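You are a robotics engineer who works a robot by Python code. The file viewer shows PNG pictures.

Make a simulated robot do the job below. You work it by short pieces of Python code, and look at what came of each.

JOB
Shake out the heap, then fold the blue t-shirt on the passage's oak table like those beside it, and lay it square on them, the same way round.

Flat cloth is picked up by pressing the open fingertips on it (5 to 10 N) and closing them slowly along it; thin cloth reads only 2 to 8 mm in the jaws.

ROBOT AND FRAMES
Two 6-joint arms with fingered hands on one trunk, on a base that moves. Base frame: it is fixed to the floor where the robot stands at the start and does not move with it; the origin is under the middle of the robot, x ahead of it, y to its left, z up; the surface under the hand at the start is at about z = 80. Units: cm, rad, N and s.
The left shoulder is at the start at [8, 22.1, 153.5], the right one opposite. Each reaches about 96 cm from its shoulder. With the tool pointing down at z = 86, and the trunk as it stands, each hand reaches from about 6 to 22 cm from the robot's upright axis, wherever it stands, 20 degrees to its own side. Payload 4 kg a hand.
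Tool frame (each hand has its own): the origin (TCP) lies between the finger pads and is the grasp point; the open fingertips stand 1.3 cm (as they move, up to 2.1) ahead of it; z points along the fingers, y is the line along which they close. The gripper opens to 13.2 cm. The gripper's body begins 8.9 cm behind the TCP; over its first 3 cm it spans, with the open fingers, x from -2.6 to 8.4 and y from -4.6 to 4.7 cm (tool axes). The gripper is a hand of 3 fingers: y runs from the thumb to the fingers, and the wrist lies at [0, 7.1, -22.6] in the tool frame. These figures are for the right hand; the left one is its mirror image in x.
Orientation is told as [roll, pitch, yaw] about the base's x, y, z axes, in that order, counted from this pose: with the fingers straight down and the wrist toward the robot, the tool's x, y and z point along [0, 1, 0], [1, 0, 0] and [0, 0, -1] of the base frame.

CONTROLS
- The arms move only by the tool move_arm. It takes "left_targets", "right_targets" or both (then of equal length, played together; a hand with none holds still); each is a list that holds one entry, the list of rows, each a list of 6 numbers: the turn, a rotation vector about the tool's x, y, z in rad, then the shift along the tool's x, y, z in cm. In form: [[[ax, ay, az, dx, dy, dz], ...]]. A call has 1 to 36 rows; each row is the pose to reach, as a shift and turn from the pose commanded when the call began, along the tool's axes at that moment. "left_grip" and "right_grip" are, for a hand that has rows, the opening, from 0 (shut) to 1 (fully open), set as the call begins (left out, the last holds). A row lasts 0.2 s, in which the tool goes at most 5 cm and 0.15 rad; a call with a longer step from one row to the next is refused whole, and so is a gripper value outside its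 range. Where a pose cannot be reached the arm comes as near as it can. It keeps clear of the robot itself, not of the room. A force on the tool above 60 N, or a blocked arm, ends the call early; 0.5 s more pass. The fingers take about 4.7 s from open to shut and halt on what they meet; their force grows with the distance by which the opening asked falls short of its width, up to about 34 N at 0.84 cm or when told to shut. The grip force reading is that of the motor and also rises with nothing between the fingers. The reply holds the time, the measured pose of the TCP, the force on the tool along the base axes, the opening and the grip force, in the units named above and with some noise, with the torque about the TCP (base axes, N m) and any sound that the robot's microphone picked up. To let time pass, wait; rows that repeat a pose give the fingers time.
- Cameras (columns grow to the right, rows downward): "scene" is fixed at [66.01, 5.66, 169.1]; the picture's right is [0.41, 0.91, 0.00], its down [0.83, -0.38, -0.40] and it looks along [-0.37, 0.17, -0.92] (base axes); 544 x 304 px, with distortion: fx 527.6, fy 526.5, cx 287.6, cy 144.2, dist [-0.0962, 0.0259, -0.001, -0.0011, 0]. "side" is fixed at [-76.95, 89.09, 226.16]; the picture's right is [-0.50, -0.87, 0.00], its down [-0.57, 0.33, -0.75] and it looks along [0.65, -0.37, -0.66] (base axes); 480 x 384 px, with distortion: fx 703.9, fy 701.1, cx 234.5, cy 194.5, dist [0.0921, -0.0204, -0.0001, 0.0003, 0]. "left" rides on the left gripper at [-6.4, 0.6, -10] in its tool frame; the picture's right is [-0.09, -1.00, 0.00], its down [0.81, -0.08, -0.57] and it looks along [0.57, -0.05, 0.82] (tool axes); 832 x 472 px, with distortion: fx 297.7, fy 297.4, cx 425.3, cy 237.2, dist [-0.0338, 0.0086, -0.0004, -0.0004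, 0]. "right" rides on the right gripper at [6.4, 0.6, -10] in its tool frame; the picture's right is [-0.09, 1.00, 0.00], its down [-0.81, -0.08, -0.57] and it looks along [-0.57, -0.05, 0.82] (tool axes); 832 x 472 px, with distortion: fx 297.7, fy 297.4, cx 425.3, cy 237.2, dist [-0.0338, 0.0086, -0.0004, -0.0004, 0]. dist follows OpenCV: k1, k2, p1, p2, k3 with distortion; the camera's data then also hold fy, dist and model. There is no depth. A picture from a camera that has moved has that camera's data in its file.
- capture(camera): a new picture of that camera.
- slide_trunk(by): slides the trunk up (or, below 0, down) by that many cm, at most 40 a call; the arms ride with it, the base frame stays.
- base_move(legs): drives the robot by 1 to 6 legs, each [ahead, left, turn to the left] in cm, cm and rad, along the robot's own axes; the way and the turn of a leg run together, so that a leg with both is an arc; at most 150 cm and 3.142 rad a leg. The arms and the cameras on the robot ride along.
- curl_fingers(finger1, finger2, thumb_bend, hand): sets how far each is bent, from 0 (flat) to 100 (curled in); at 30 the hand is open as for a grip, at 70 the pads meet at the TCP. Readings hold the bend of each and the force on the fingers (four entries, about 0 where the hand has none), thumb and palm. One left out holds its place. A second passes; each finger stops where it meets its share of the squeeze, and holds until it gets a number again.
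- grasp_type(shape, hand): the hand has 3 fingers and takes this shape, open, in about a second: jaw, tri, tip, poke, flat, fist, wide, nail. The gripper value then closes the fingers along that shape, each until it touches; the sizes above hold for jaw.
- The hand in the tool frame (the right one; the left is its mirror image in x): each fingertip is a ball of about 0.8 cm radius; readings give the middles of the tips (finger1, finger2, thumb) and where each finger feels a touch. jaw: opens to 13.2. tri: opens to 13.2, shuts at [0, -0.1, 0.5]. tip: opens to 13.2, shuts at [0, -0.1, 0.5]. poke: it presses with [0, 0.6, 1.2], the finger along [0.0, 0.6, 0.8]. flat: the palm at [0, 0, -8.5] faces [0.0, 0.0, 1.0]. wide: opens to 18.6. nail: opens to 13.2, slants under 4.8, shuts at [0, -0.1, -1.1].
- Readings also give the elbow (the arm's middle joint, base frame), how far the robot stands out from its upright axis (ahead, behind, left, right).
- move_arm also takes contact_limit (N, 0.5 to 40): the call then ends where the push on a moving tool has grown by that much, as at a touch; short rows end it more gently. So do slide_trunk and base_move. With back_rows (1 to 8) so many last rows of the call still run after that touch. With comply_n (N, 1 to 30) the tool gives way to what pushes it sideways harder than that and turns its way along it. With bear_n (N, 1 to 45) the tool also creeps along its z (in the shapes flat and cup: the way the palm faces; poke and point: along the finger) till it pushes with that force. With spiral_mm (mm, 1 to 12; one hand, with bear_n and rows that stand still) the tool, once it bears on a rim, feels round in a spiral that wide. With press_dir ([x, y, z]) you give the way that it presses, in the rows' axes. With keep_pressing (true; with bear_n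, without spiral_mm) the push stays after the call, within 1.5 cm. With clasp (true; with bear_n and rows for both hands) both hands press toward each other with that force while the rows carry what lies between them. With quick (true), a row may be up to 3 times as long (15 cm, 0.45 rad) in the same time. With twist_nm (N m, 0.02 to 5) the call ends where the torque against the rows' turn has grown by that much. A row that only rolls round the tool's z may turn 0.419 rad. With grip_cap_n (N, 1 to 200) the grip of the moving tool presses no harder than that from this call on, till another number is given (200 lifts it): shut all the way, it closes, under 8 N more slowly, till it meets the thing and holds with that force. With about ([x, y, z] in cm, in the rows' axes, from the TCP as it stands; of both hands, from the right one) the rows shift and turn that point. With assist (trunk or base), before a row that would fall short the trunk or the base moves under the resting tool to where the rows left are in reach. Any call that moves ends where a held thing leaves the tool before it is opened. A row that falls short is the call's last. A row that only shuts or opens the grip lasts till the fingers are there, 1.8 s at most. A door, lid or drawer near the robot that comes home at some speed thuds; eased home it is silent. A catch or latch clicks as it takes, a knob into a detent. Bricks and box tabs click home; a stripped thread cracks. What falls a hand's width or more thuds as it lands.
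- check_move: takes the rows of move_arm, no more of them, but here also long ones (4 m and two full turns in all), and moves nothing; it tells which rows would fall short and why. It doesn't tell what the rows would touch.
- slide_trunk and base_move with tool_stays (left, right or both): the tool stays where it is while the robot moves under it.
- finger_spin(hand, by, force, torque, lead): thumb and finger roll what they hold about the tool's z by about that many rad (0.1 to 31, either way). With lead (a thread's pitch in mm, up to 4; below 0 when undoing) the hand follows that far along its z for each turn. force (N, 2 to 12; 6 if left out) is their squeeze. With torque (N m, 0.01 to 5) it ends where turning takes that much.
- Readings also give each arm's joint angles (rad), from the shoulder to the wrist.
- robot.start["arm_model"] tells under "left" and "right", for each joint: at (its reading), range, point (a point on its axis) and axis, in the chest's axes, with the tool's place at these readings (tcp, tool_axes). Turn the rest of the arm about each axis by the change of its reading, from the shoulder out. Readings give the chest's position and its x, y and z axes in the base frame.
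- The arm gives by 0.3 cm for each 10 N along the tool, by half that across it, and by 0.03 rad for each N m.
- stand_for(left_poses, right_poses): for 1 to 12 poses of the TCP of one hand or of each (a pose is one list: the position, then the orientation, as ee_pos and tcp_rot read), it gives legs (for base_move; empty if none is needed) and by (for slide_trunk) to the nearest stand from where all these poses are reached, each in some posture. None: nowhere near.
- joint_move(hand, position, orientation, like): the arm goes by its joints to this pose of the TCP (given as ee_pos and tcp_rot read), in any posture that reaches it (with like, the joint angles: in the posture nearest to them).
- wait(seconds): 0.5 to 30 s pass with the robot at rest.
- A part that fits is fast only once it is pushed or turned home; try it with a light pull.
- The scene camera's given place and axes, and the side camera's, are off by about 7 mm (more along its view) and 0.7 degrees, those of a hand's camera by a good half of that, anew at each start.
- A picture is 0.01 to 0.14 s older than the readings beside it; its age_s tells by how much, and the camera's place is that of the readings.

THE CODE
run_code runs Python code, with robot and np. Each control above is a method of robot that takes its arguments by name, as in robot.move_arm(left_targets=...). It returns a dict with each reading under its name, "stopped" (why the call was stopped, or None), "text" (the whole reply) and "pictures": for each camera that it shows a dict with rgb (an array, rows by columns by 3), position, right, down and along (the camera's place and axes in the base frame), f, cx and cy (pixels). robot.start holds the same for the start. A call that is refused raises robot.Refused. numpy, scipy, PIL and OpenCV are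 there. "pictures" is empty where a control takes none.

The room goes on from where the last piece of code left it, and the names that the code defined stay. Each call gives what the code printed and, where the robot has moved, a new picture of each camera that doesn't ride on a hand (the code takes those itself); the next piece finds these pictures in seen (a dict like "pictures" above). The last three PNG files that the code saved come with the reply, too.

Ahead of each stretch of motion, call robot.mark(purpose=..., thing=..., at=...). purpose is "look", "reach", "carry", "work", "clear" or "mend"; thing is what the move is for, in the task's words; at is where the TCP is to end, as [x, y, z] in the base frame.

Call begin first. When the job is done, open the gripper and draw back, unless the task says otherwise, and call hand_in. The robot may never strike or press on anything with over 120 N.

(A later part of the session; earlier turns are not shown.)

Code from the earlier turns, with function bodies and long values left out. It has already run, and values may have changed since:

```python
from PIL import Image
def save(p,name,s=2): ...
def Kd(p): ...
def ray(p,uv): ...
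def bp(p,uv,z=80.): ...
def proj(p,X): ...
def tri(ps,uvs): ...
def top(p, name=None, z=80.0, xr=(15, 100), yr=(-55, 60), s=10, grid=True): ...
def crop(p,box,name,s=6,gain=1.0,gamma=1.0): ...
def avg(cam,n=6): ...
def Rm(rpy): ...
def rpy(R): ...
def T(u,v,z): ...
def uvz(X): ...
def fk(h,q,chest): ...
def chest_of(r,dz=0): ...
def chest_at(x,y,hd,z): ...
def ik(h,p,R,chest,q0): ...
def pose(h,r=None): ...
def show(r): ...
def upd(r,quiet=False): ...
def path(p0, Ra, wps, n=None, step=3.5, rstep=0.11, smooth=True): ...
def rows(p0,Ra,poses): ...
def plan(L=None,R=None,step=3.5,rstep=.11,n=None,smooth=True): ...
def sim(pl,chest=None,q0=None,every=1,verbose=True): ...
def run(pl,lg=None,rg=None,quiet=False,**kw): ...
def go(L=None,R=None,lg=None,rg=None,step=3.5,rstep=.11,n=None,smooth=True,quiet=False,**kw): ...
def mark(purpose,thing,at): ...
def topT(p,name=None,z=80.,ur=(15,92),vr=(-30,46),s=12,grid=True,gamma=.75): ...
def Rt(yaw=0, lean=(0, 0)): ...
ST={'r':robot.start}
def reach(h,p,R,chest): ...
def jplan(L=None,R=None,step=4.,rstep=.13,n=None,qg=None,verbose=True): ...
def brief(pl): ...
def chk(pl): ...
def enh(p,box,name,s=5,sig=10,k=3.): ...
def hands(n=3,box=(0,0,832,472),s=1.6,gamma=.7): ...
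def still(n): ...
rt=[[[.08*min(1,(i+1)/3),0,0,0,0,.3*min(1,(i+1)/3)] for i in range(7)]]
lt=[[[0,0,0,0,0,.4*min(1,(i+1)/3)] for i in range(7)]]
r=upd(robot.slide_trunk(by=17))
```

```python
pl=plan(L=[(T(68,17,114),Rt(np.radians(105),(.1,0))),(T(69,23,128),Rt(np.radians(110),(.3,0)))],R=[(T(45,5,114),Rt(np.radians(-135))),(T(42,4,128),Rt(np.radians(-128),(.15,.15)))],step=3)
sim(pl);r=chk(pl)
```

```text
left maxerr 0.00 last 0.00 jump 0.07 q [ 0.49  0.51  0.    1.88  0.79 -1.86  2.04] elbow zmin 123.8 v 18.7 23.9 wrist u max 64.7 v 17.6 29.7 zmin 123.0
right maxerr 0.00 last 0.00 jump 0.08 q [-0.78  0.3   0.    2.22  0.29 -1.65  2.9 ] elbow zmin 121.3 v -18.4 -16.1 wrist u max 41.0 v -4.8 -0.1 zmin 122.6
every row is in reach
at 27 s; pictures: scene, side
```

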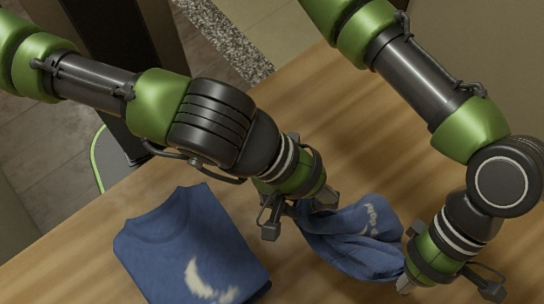

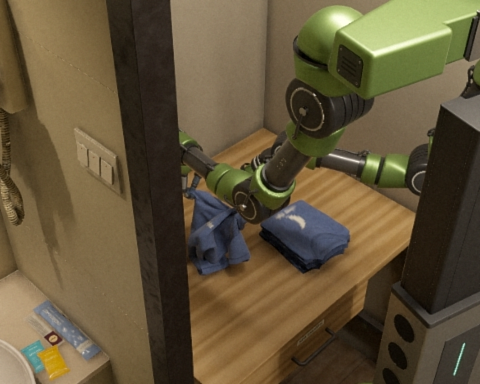

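```python
mark('work','blue t-shirt',T(69,23,128))
r=run(pl)
Q=hands(); crop(avg('side',3),(150,60,370,320),'c.png',4,gamma=.7)
```

```text
left pos [60.3, 40.17, 128.17] uvz [ 68.8  22.8 128.2] rot [-0.281, 0.101, 2.169] F [-7.1, -7.0, 0.6] gap 0.0 gF 34.2 q [ 0.48  0.5   0.    1.91  0.8  -1.87  2.06]
right pos [39.62, 14.99, 128.13] uvz [ 42.2   4.  128.1] rot [0.024, 0.213, -1.965] F [6.2, 8.1, -0.3] gap 1.12 gF 33.8 q [-0.78  0.3   0.    2.24  0.29 -1.66  2.9 ]
t 29.9 stopped None chest [0.37, 0.22, 157.46] [0.53, 0.08, -0.002]
  > left joints allow a turn about the tool's z of: [0.175, -1.047]
  > right joints allow a turn about the tool's z of: [0.0, -0.873]
at 31 s; pictures: scene, side, a.png, b.png, c.png
```

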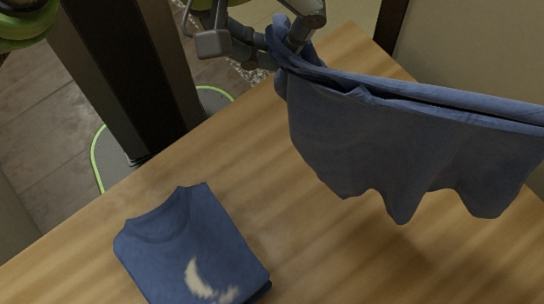

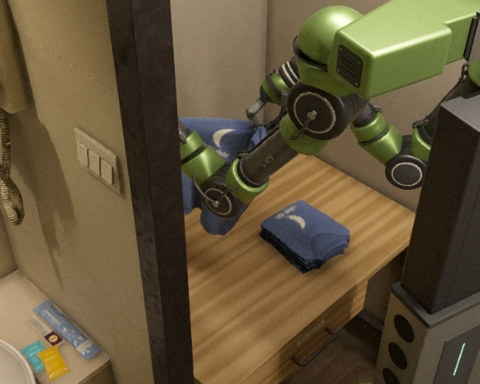

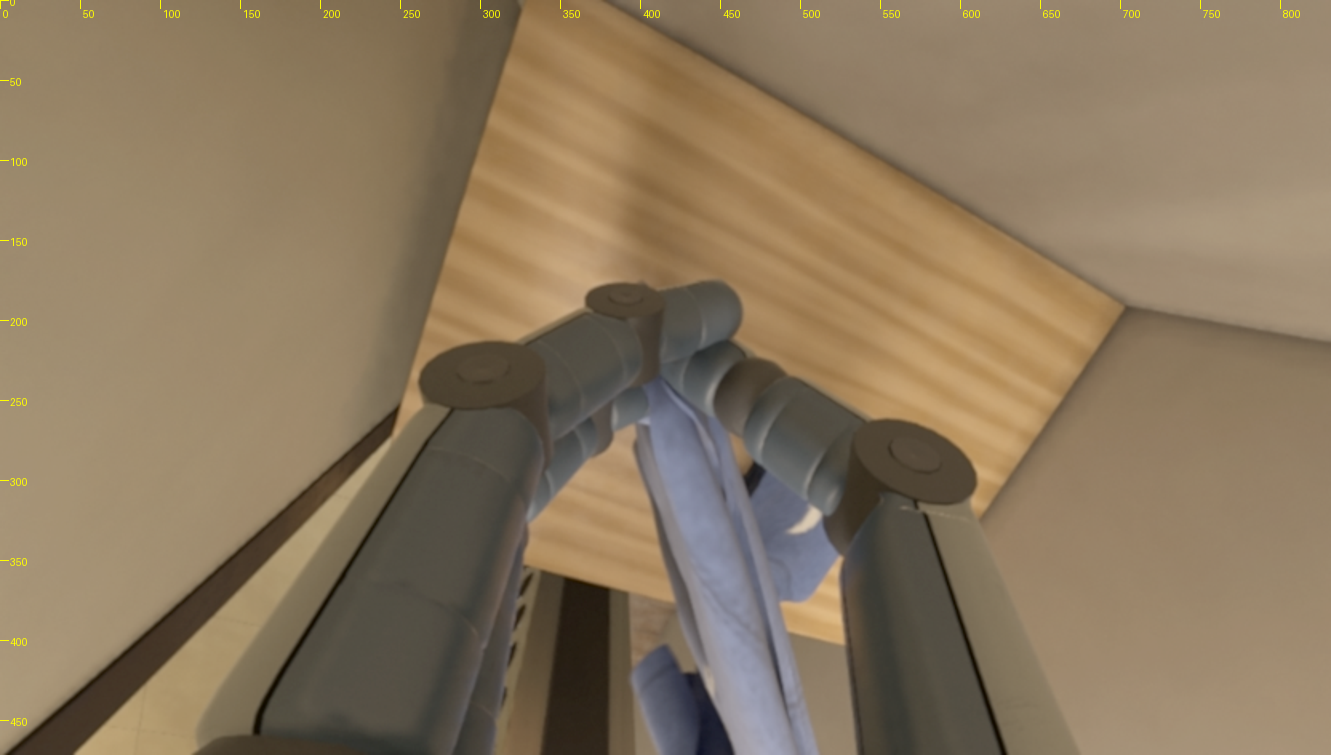

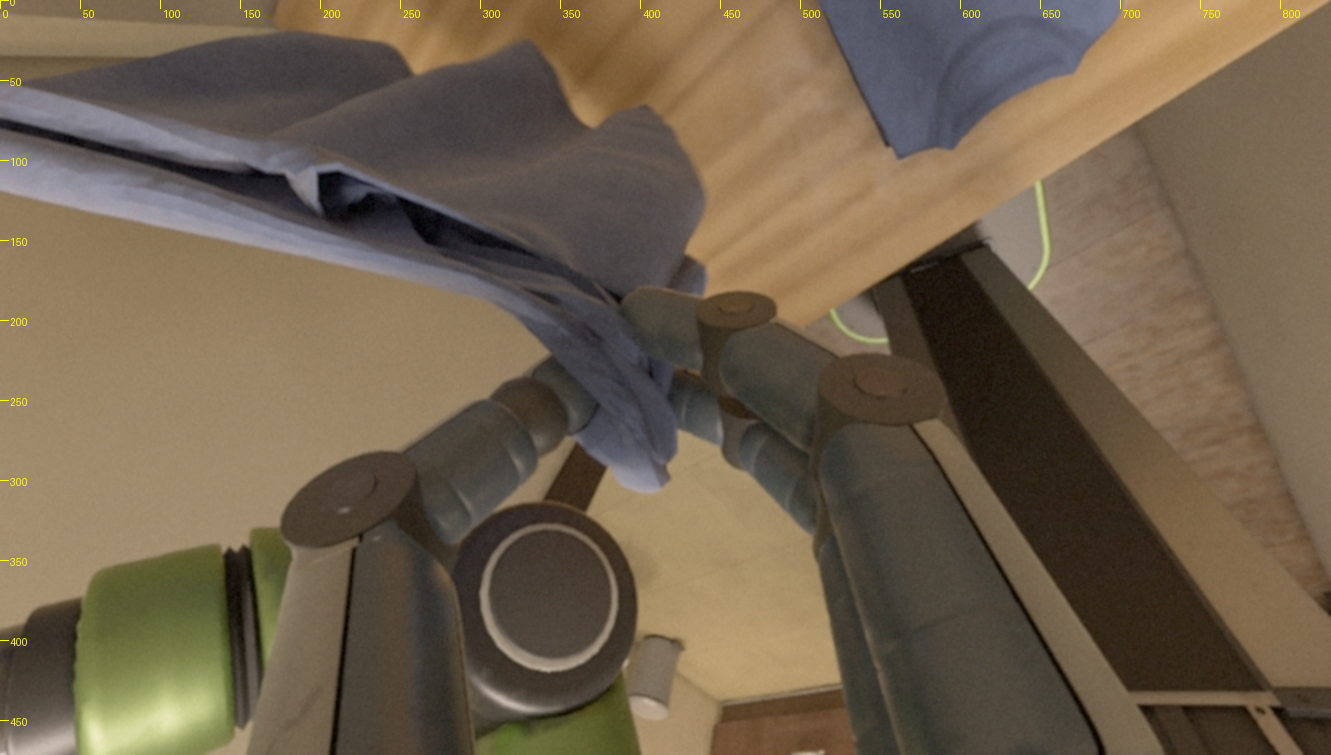

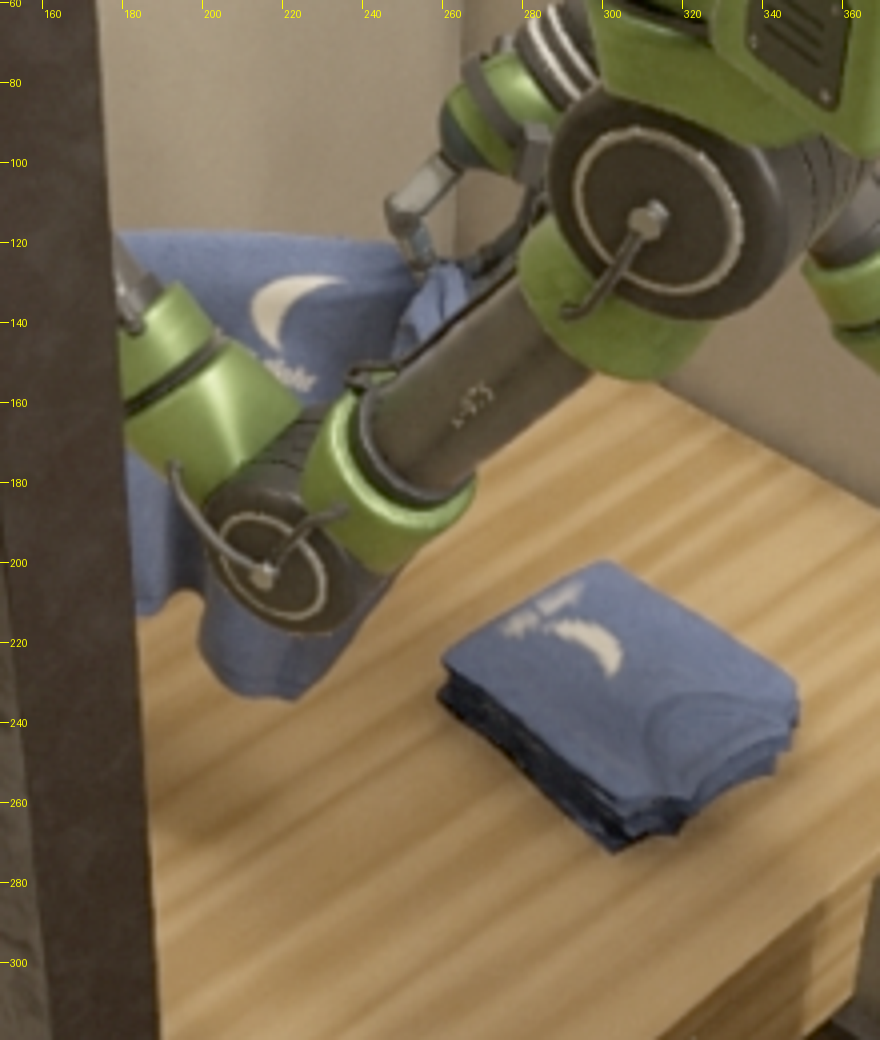

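```python
Sx=avg('scene',8); Dx=avg('side',8)
crop(Sx,(240,0,544,240),'a.png',4.5,gamma=.6)
a=tri([Sx,Q['right']],[(401,223),(328,25)]);print('hem',a,uvz(a[0]))
a=tri([Sx,Q['right']],[(342,198),(405,66)]);print('hem',a,uvz(a[0]))
a=tri([Sx,Q['right']],[(360,88),(200,107)]);print('tag',a,uvz(a[0]))
crop(Dx,(175,100,290,245),'b.png',7,gamma=.6)
enh(avg('right',10),(0,0,480,320),'c.png',3,10,2.5)
```

```text
hem (array([54.95, 28.28, 97.18]), [0.09, 0.09]) [60.5 12.8 97.2]
hem (array([46.89, 23.48, 91.81]), [0.03, 0.03]) [51.4 10.3 91.8]
tag (array([ 47.42,  21.16, 128.01]), [0.13, 0.13]) [ 51.3   7.9 128. ]
at 32 s; pictures: a.png, b.png, c.png
```

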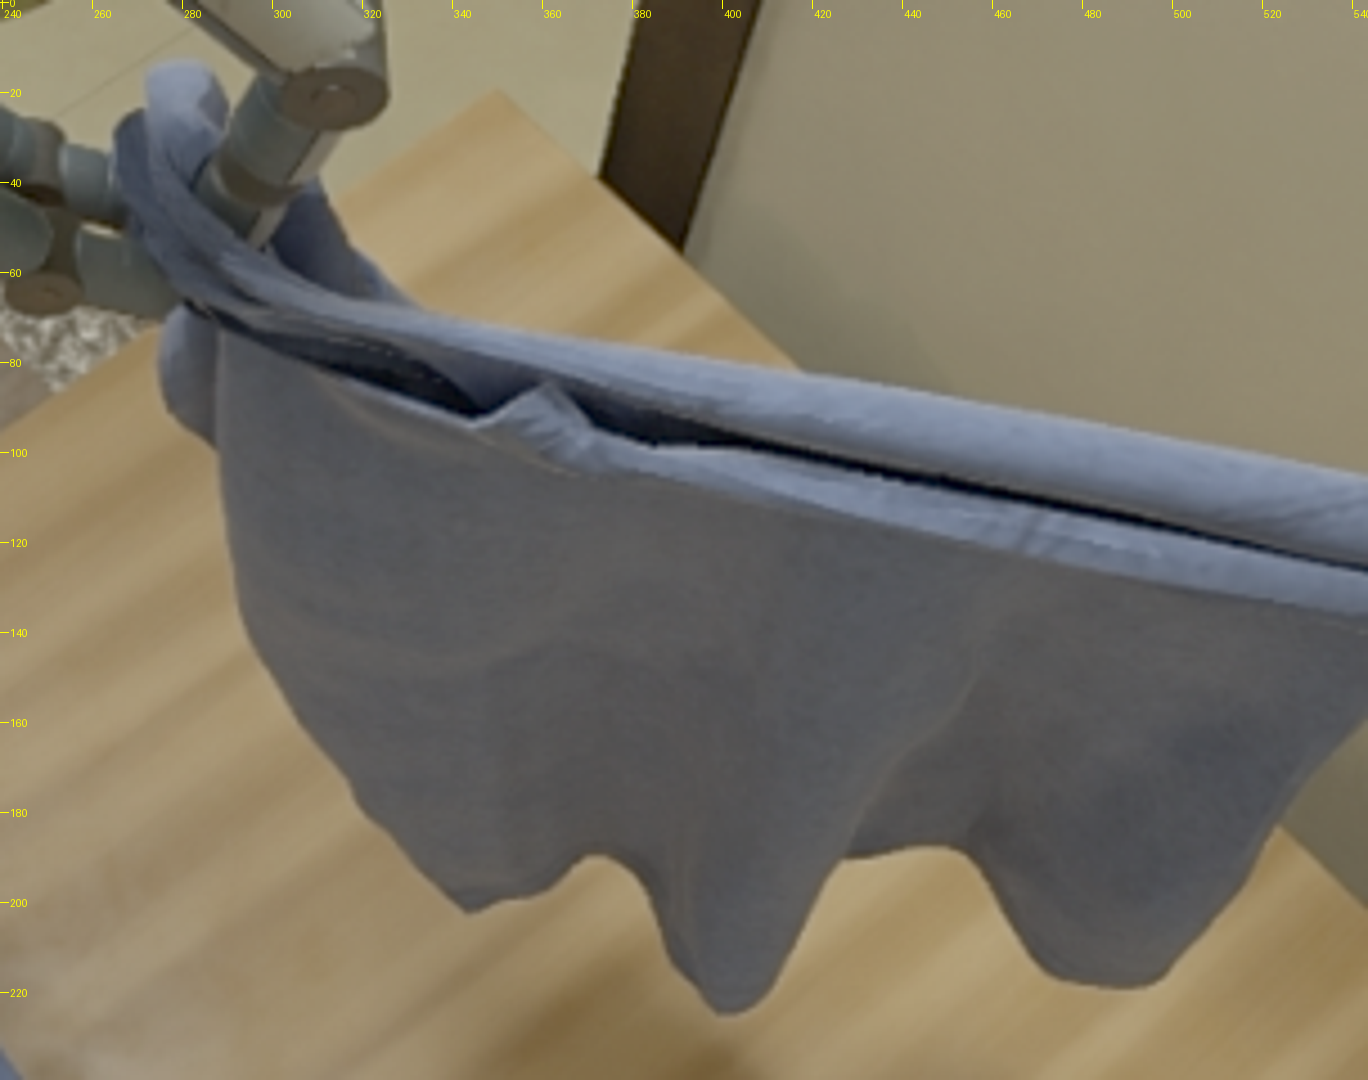

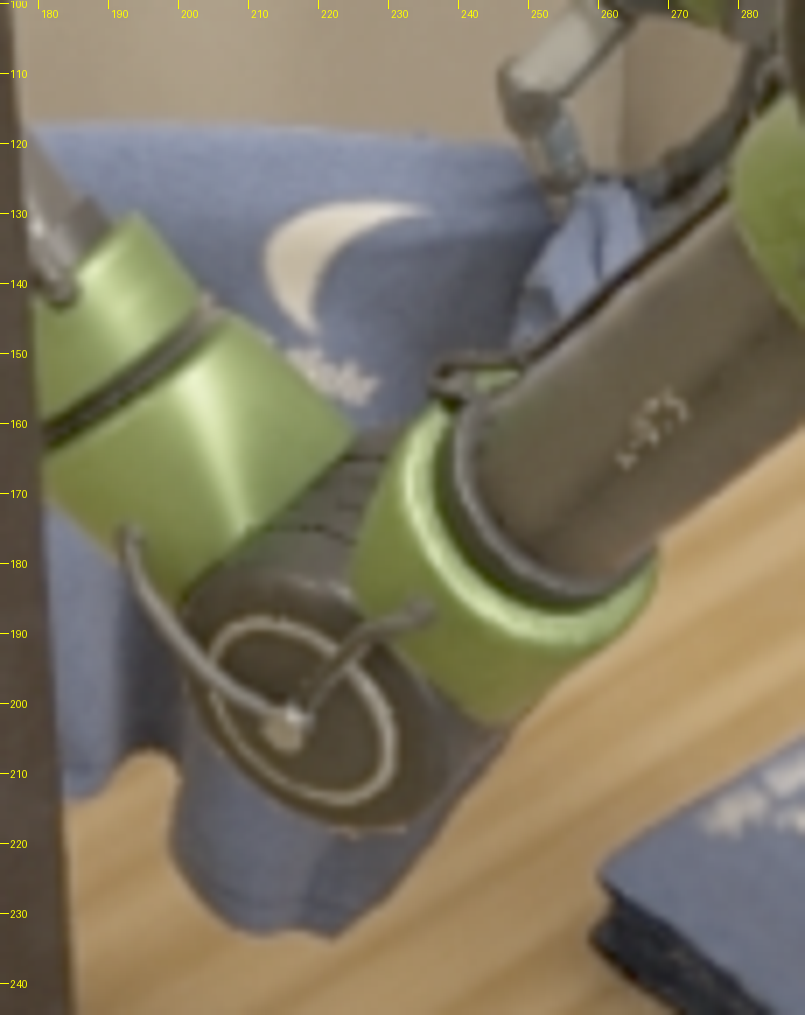

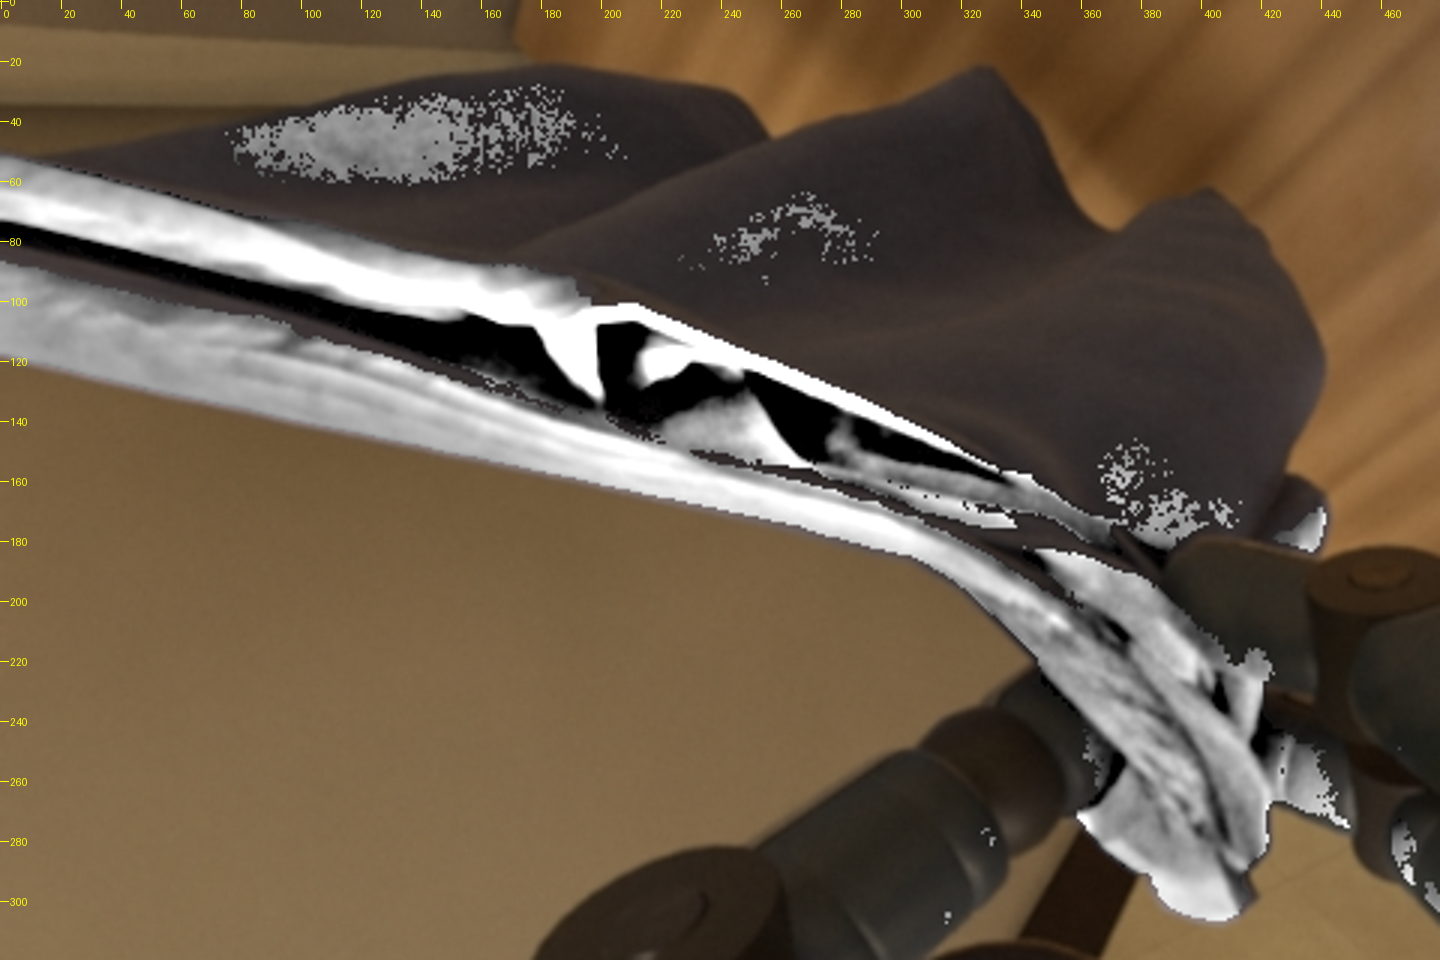

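```python
d=np.radians
def sub(r,dz):
    q=dict(r)
    for h in('left','right'): q[h+'_ee_pos']=list(np.array(r[h+'_ee_pos'])+[0,0,dz])
    q['chest position']=list(np.array(r['chest position'])+[0,0,dz]); return q
real=ST['r']; ST['r']=sub(real,-10)
Lw=[(T(66,29,116),Rt(d(115),(.25,.15))),(T(68,25,106),Rt(d(112),(.25,.1))),(T(73,12,91),Rt(d(108),(.3,0))),(T(76,3.5,83.5),Rt(d(105),(.35,0)))]
Rw=[(T(41,12,116),Rt(d(-120),(.1,.2))),(T(40.5,12,106),Rt(d(-120),(.1,.2))),(T(42.5,8.5,91),Rt(d(-125),(0,.1))),(T(45.2,6.5,83.5),Rt(d(-130),(0,.05)))]
pl=plan(L=Lw,R=Rw,step=2.6)
sim(pl); print([round(float(np.linalg.norm(a[0]-b[0])),1) for a,b in zip(pl['left'],pl['right'])])
ST['r']=real
```

```text
left maxerr 0.00 last 0.00 jump 0.13 q [ 0.1   0.52  0.    0.78  0.82 -0.83  1.44] elbow zmin 112.9 v 15.7 25.1 wrist u max 66.5 v 10.3 32.4 zmin 104.1
right maxerr 0.00 last 0.00 jump 0.08 q [-0.81  0.21  0.    1.3   0.33 -0.84  2.68] elbow zmin 110.9 v -18.3 -13.6 wrist u max 40.7 v -2.6 1.7 zmin 105.8
[32.0, 31.3, 30.7, 30.2, 30.3, 30.4, 30.5, 30.5, 30.6, 30.6, 30.6, 30.7, 30.8, 30.8, 30.9, 31.0, 31.0, 31.1, 31.1, 31.1, 31.0, 30.9]
at 32 s; pictures: none, as the robot has not moved
```

```python
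mark('work','blue t-shirt',T(76,3.5,83.5))
r=upd(robot.slide_trunk(by=-10),True)
pl=plan(L=Lw,R=Rw,step=2.6)
c=robot.check_move(**{h+'_targets':rows(*pose(h),ps) for h,ps in pl.items()})
print(c['text'].split('\n')[0])
if 'every row' in c['text']:
    r=run(pl)
    Q=hands()
```

```text
every row is in reach
left pos [72.47, 23.65, 83.24] uvz [76.1  3.7 83.2] rot [-0.337, 0.089, 2.087] F [-5.8, 1.3, 1.7] gap 0.0 gF 34.3 q [ 0.1   0.51  0.    0.8   0.82 -0.84  1.45]
right pos [41.96, 17.99, 83.58] uvz [45.2  6.3 83.6] rot [-0.033, 0.037, -2.002] F [4.0, 0.3, 0.3] gap 1.09 gF 34.1 q [-0.81  0.2   0.    1.33  0.33 -0.84  2.69]
t 38.9 stopped None chest [0.39, 0.13, 147.52] [0.53, 0.08, -0.002]
  > left joints allow a turn about the tool's z of: [0.698, -0.698]
  > right joints allow a turn about the tool's z of: [0.175, -2.094]
at 39 s; pictures: scene, side, a.png, b.png
```

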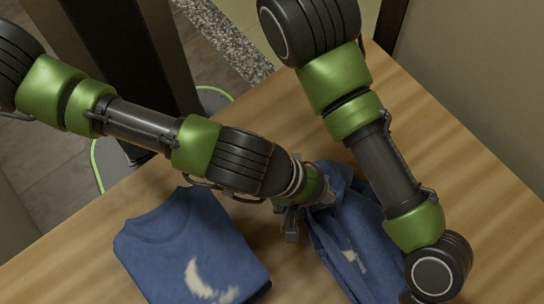

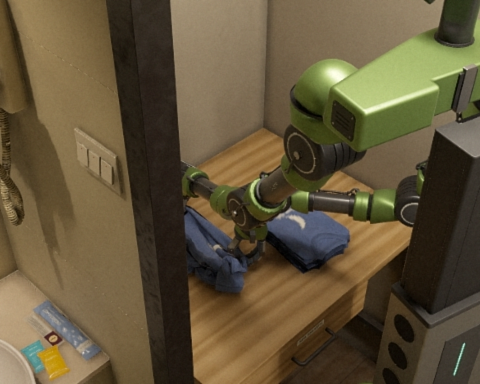

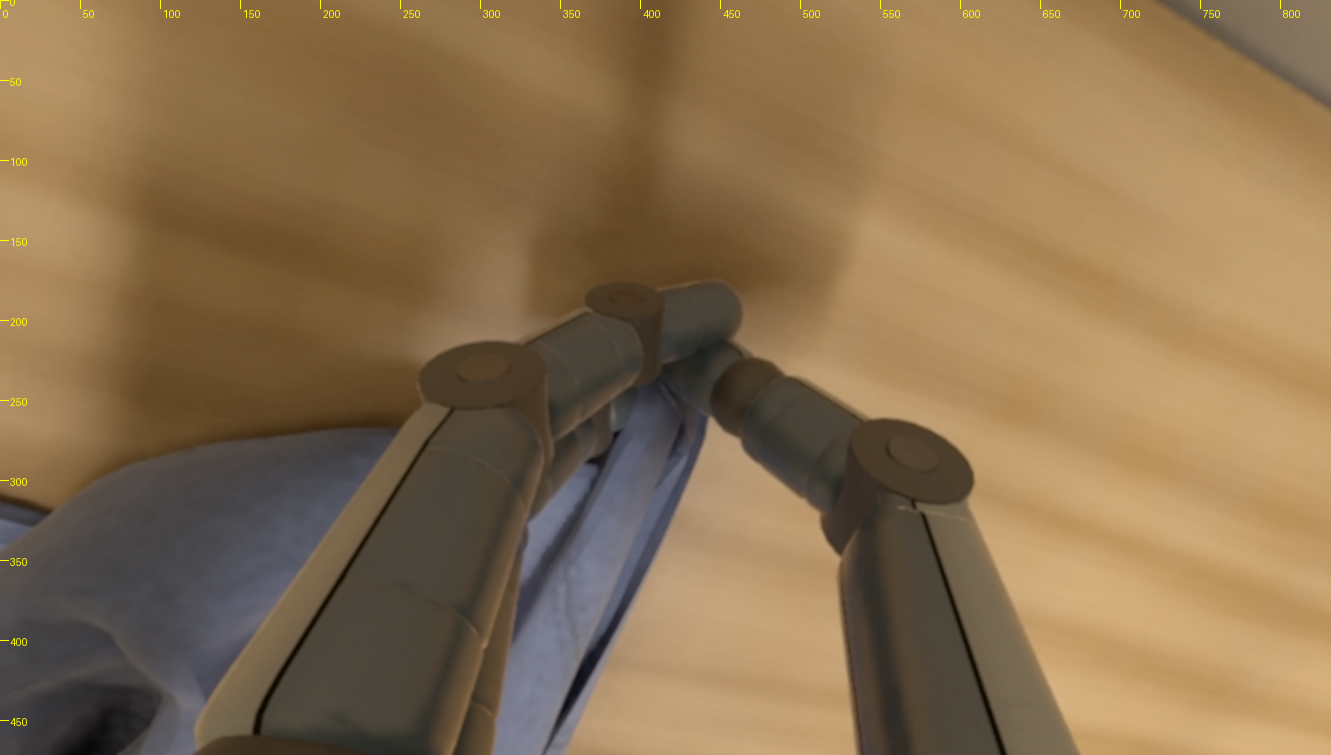

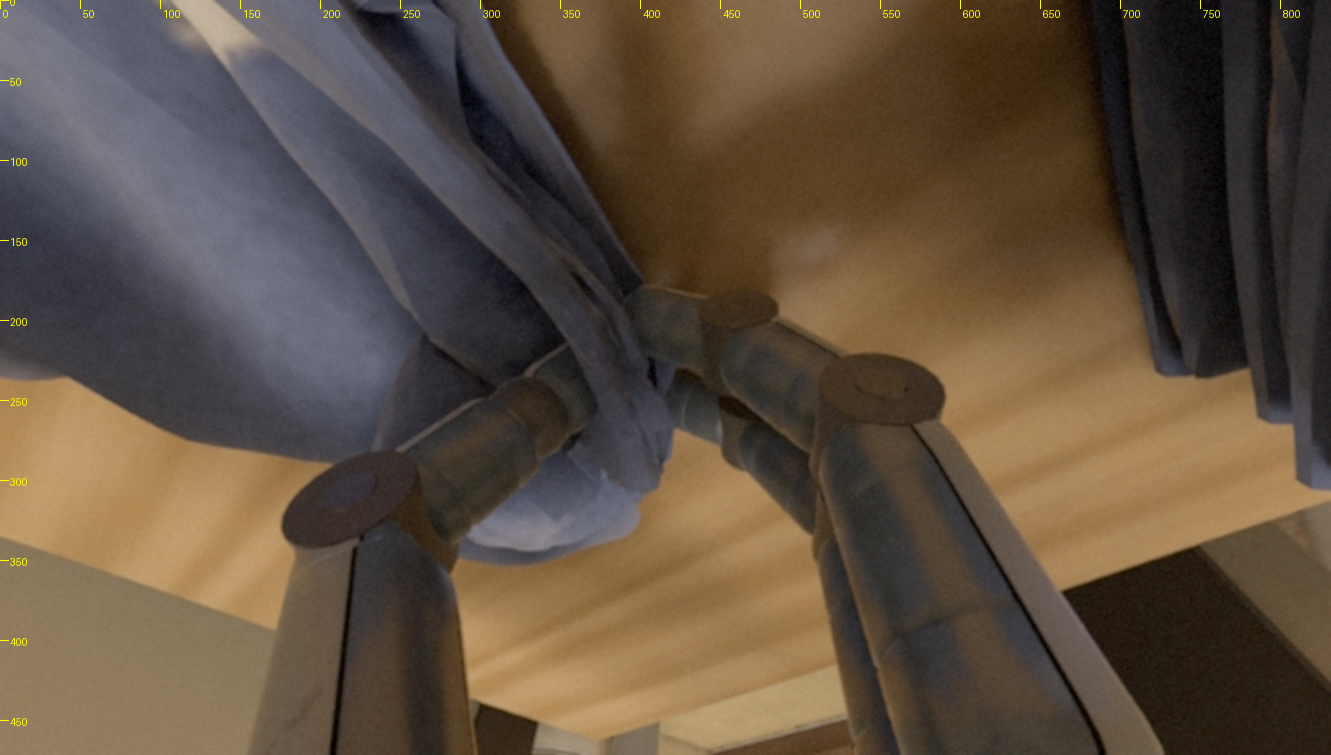

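```python
mark('clear','blue t-shirt',T(75,4,92))
r=go(L=[(T(74.8,3.8,82.8),None)],R=[(T(45.4,6.3,82.9),None)],n=2,quiet=True)
r=upd(robot.move_arm(left_targets=still(1),right_targets=still(1),left_grip=.35,right_grip=.4),True)
print(r['left_finger_gap'],r['right_finger_gap'],r['time_s'])
r=go(L=[(T(74.5,4.5,92),None)],R=[(T(45.4,5.5,93),None)],step=2.5)
Q=hands()
```

```text
4.73 5.35 41.1
left pos [70.64, 23.98, 91.97] uvz [74.5  4.5 92. ] rot [-0.342, 0.091, 2.087] F [-1.2, 1.6, 0.8] gap 4.68 gF 0.1 q [ 0.11  0.38  0.    1.26  0.67 -1.09  1.71]
right pos [42.39, 17.26, 93.02] uvz [45.4  5.5 93. ] rot [-0.035, 0.035, -2.002] F [-0.3, -0.3, -0.5] gap 5.29 gF 0.0 q [-0.79  0.18  0.    1.61  0.29 -1.12  2.77]
t 42.7 stopped None chest [0.36, 0.13, 147.52] [0.53, 0.08, -0.002]
  > left joints allow a turn about the tool's z of: [2.793, -0.873]
  > right joints allow a turn about the tool's z of: [0.175, -1.745]
at 43 s; pictures: scene, side, a.png, b.png
```

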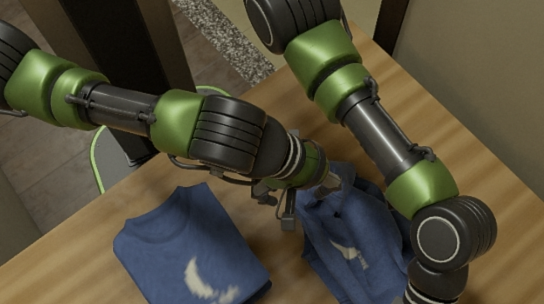

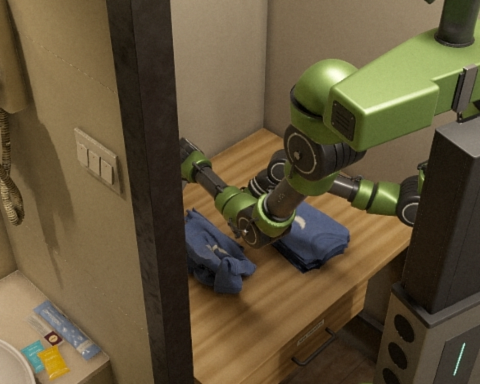

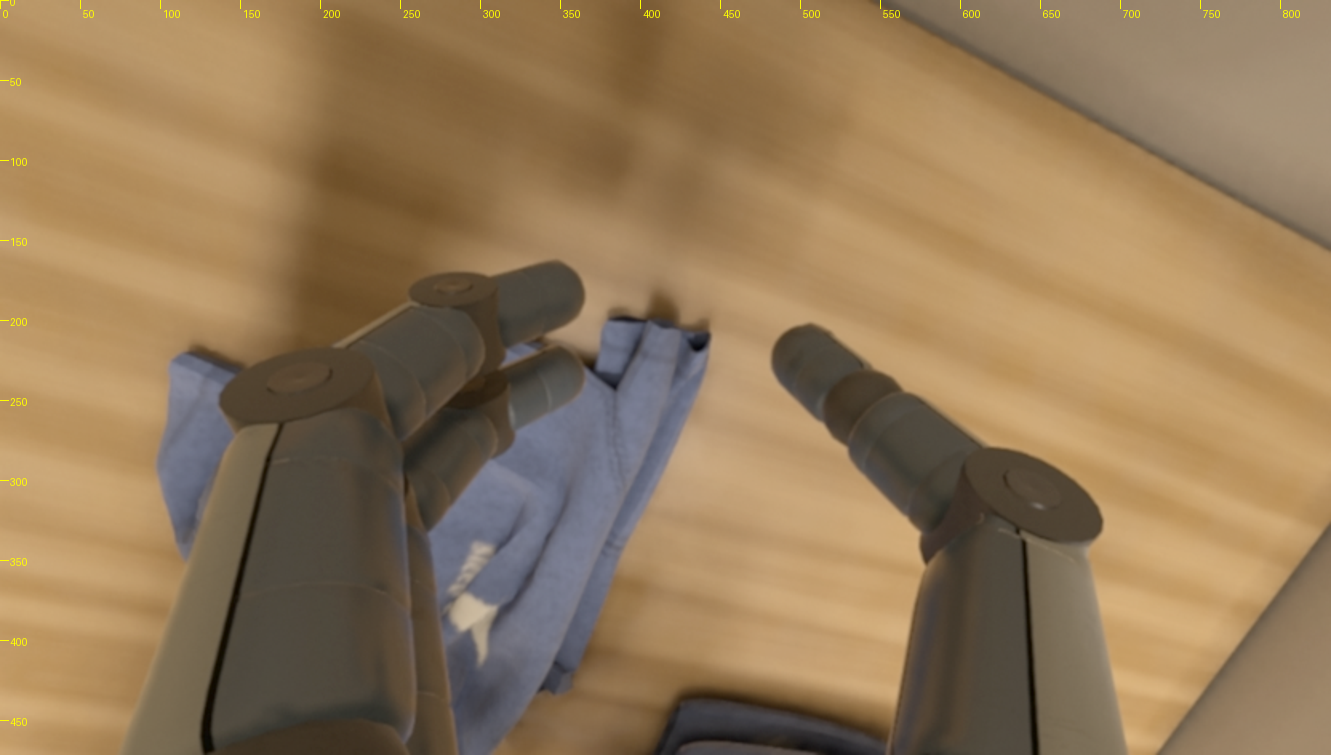

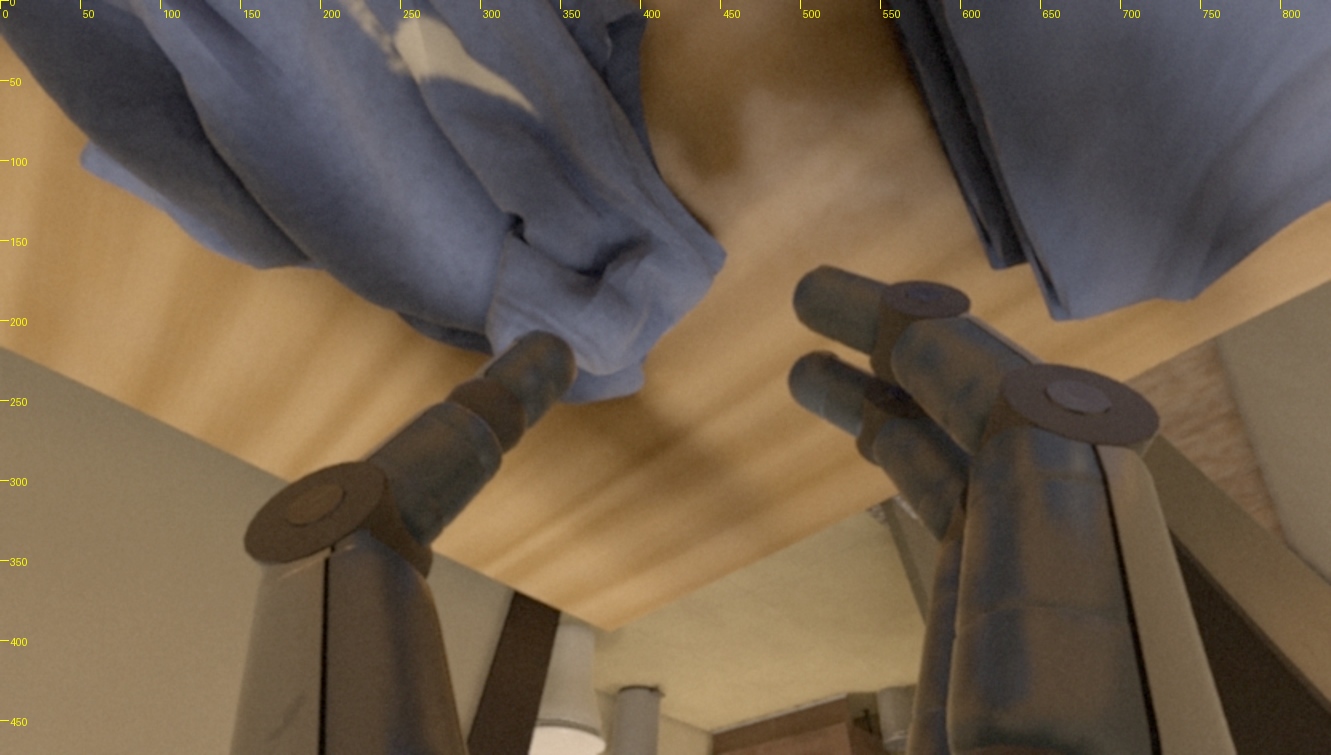

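```python
pl=plan(L=[(T(66,15,99),Rt(d(105),(.15,0))),(T(50,19,99),Rt(d(100)))],R=[(T(50,-4,97),Rt(d(-122))),(T(61,-4,97),Rt(d(-115),(.1,0)))],step=3.5)
sim(pl)
c=robot.check_move(**{h+'_targets':rows(*pose(h),ps) for h,ps in pl.items()}); print(c['text'].split('\n')[0])
if 'every row' in c['text']:
    mark('reach','blue t-shirt',T(50,19,99))
    r=run(pl,lg=.55,rg=.55)
    Q=hands(6); crop(avg('scene',6),(260,120,460,304),'c.png',5,gamma=.65)
```

```text
left maxerr 0.00 last 0.00 jump 0.12 q [ 0.45 -0.01  0.    2.03  0.75 -1.92  1.86] elbow zmin 110.0 v 17.6 20.3 wrist u max 64.6 v 14.2 26.0 zmin 115.0
right maxerr 0.00 last 0.00 jump 0.12 q [-0.5   0.5   0.    1.26  0.54 -1.24  2.17] elbow zmin 111.3 v -19.8 -18.4 wrist u max 55.8 v -11.1 -3.7 zmin 116.5
every row is in reach
left pos [43.23, 31.56, 99.1] uvz [50.  19.  99.1] rot [0.0, -0.002, 2.011] F [0.1, 1.7, 1.6] gap 7.14 gF 0.0 q [ 0.46 -0.01  0.    2.05  0.76 -1.93  1.87]
right pos [59.84, 12.16, 97.04] uvz [60.9 -4.1 97. ] rot [0.089, 0.042, -1.742] F [-0.6, 0.1, -0.4] gap 7.22 gF 0.0 q [-0.5   0.48  0.    1.29  0.53 -1.25  2.18]
t 45.3 stopped None chest [0.34, 0.15, 147.52] [0.53, 0.08, -0.002]
  > left joints allow a turn about the tool's z of: [0.0, -1.222]
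  > right joints allow a turn about the tool's z of: [0.698, -2.793]
at 45 s; pictures: scene, side, a.png, b.png, c.png
```

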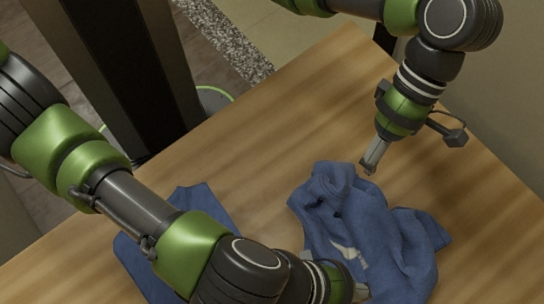

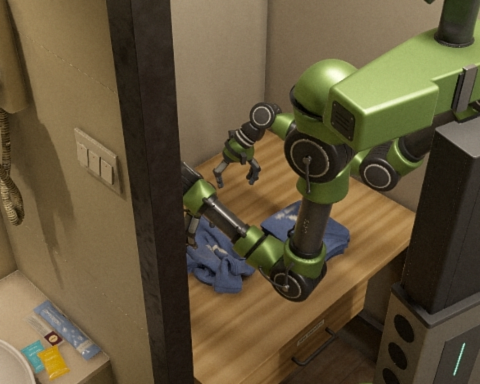

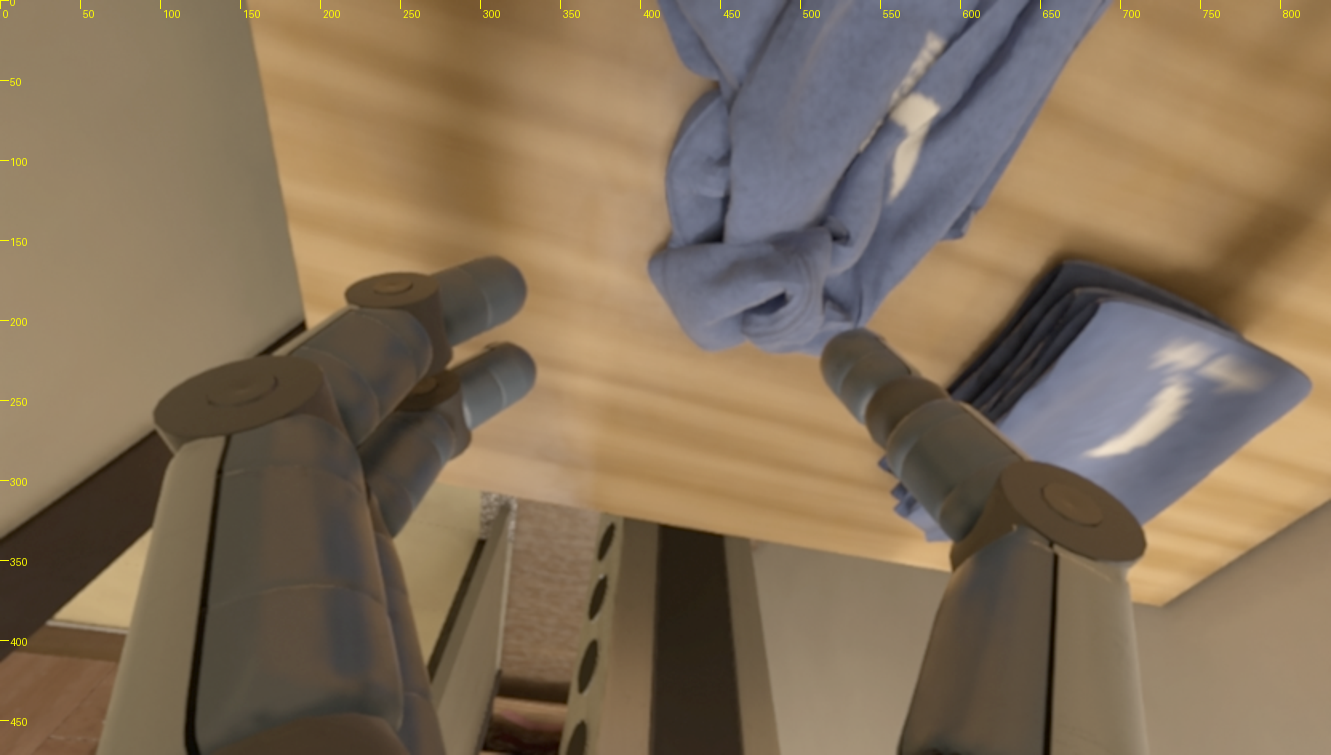

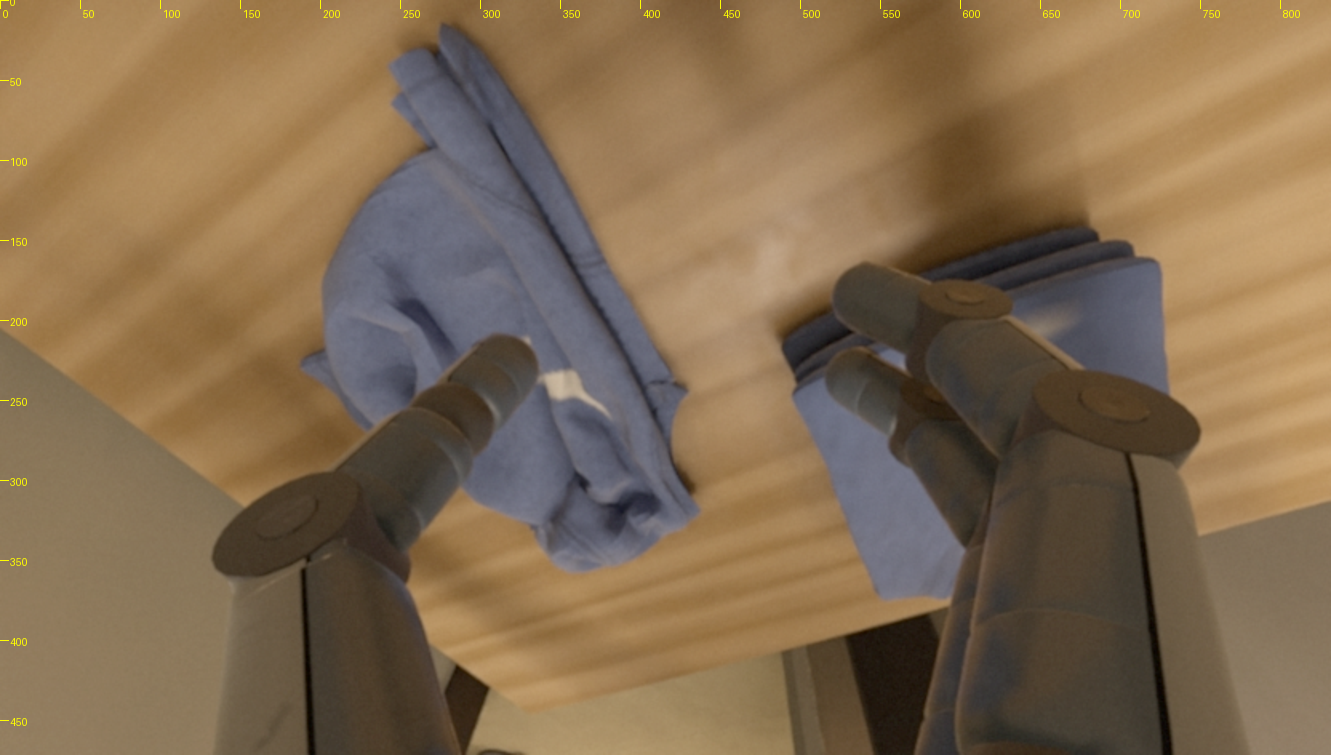

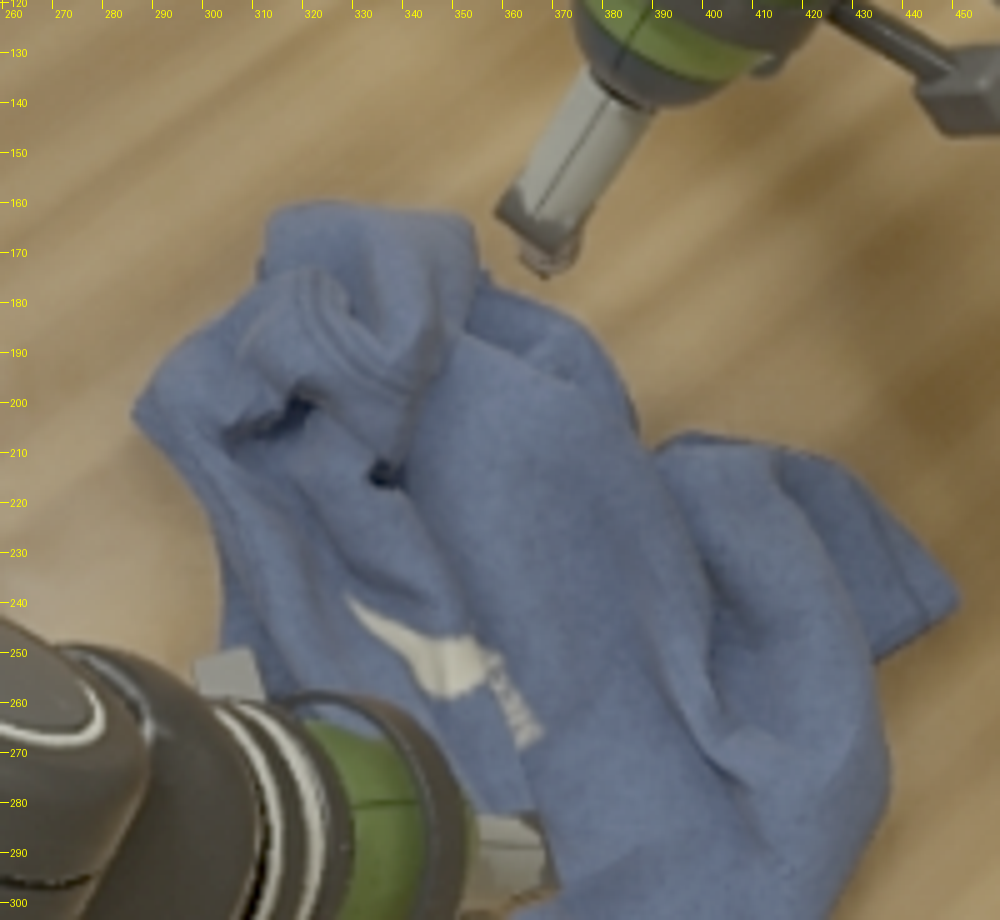

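```python
Q={c:avg(c,12) for c in('left','right','scene','side')}
crop(Q['left'],(395,100,575,240),'a.png',7,gamma=.8,gain=1.25)
crop(Q['right'],(270,60,470,370),'b.png',3.6,gamma=.8,gain=1.3)
im1=crop(Q['scene'],(280,150,380,240),None,8,gamma=.8,gain=1.5); im2=crop(Q['side'],(185,235,265,300),None,9,gamma=.7,gain=1.3)
def side_by_side(ims,name):
    W=sum(i.width for i in ims);H=max(i.height for i in ims);o=Image.new('RGB',(W,H));x=0
    for i in ims:o.paste(i,(x,0));x+=i.width
    o.save(name)
side_by_side([im1,im2],'c.png')
```

```text
at 45 s; pictures: a.png, b.png, c.png
```

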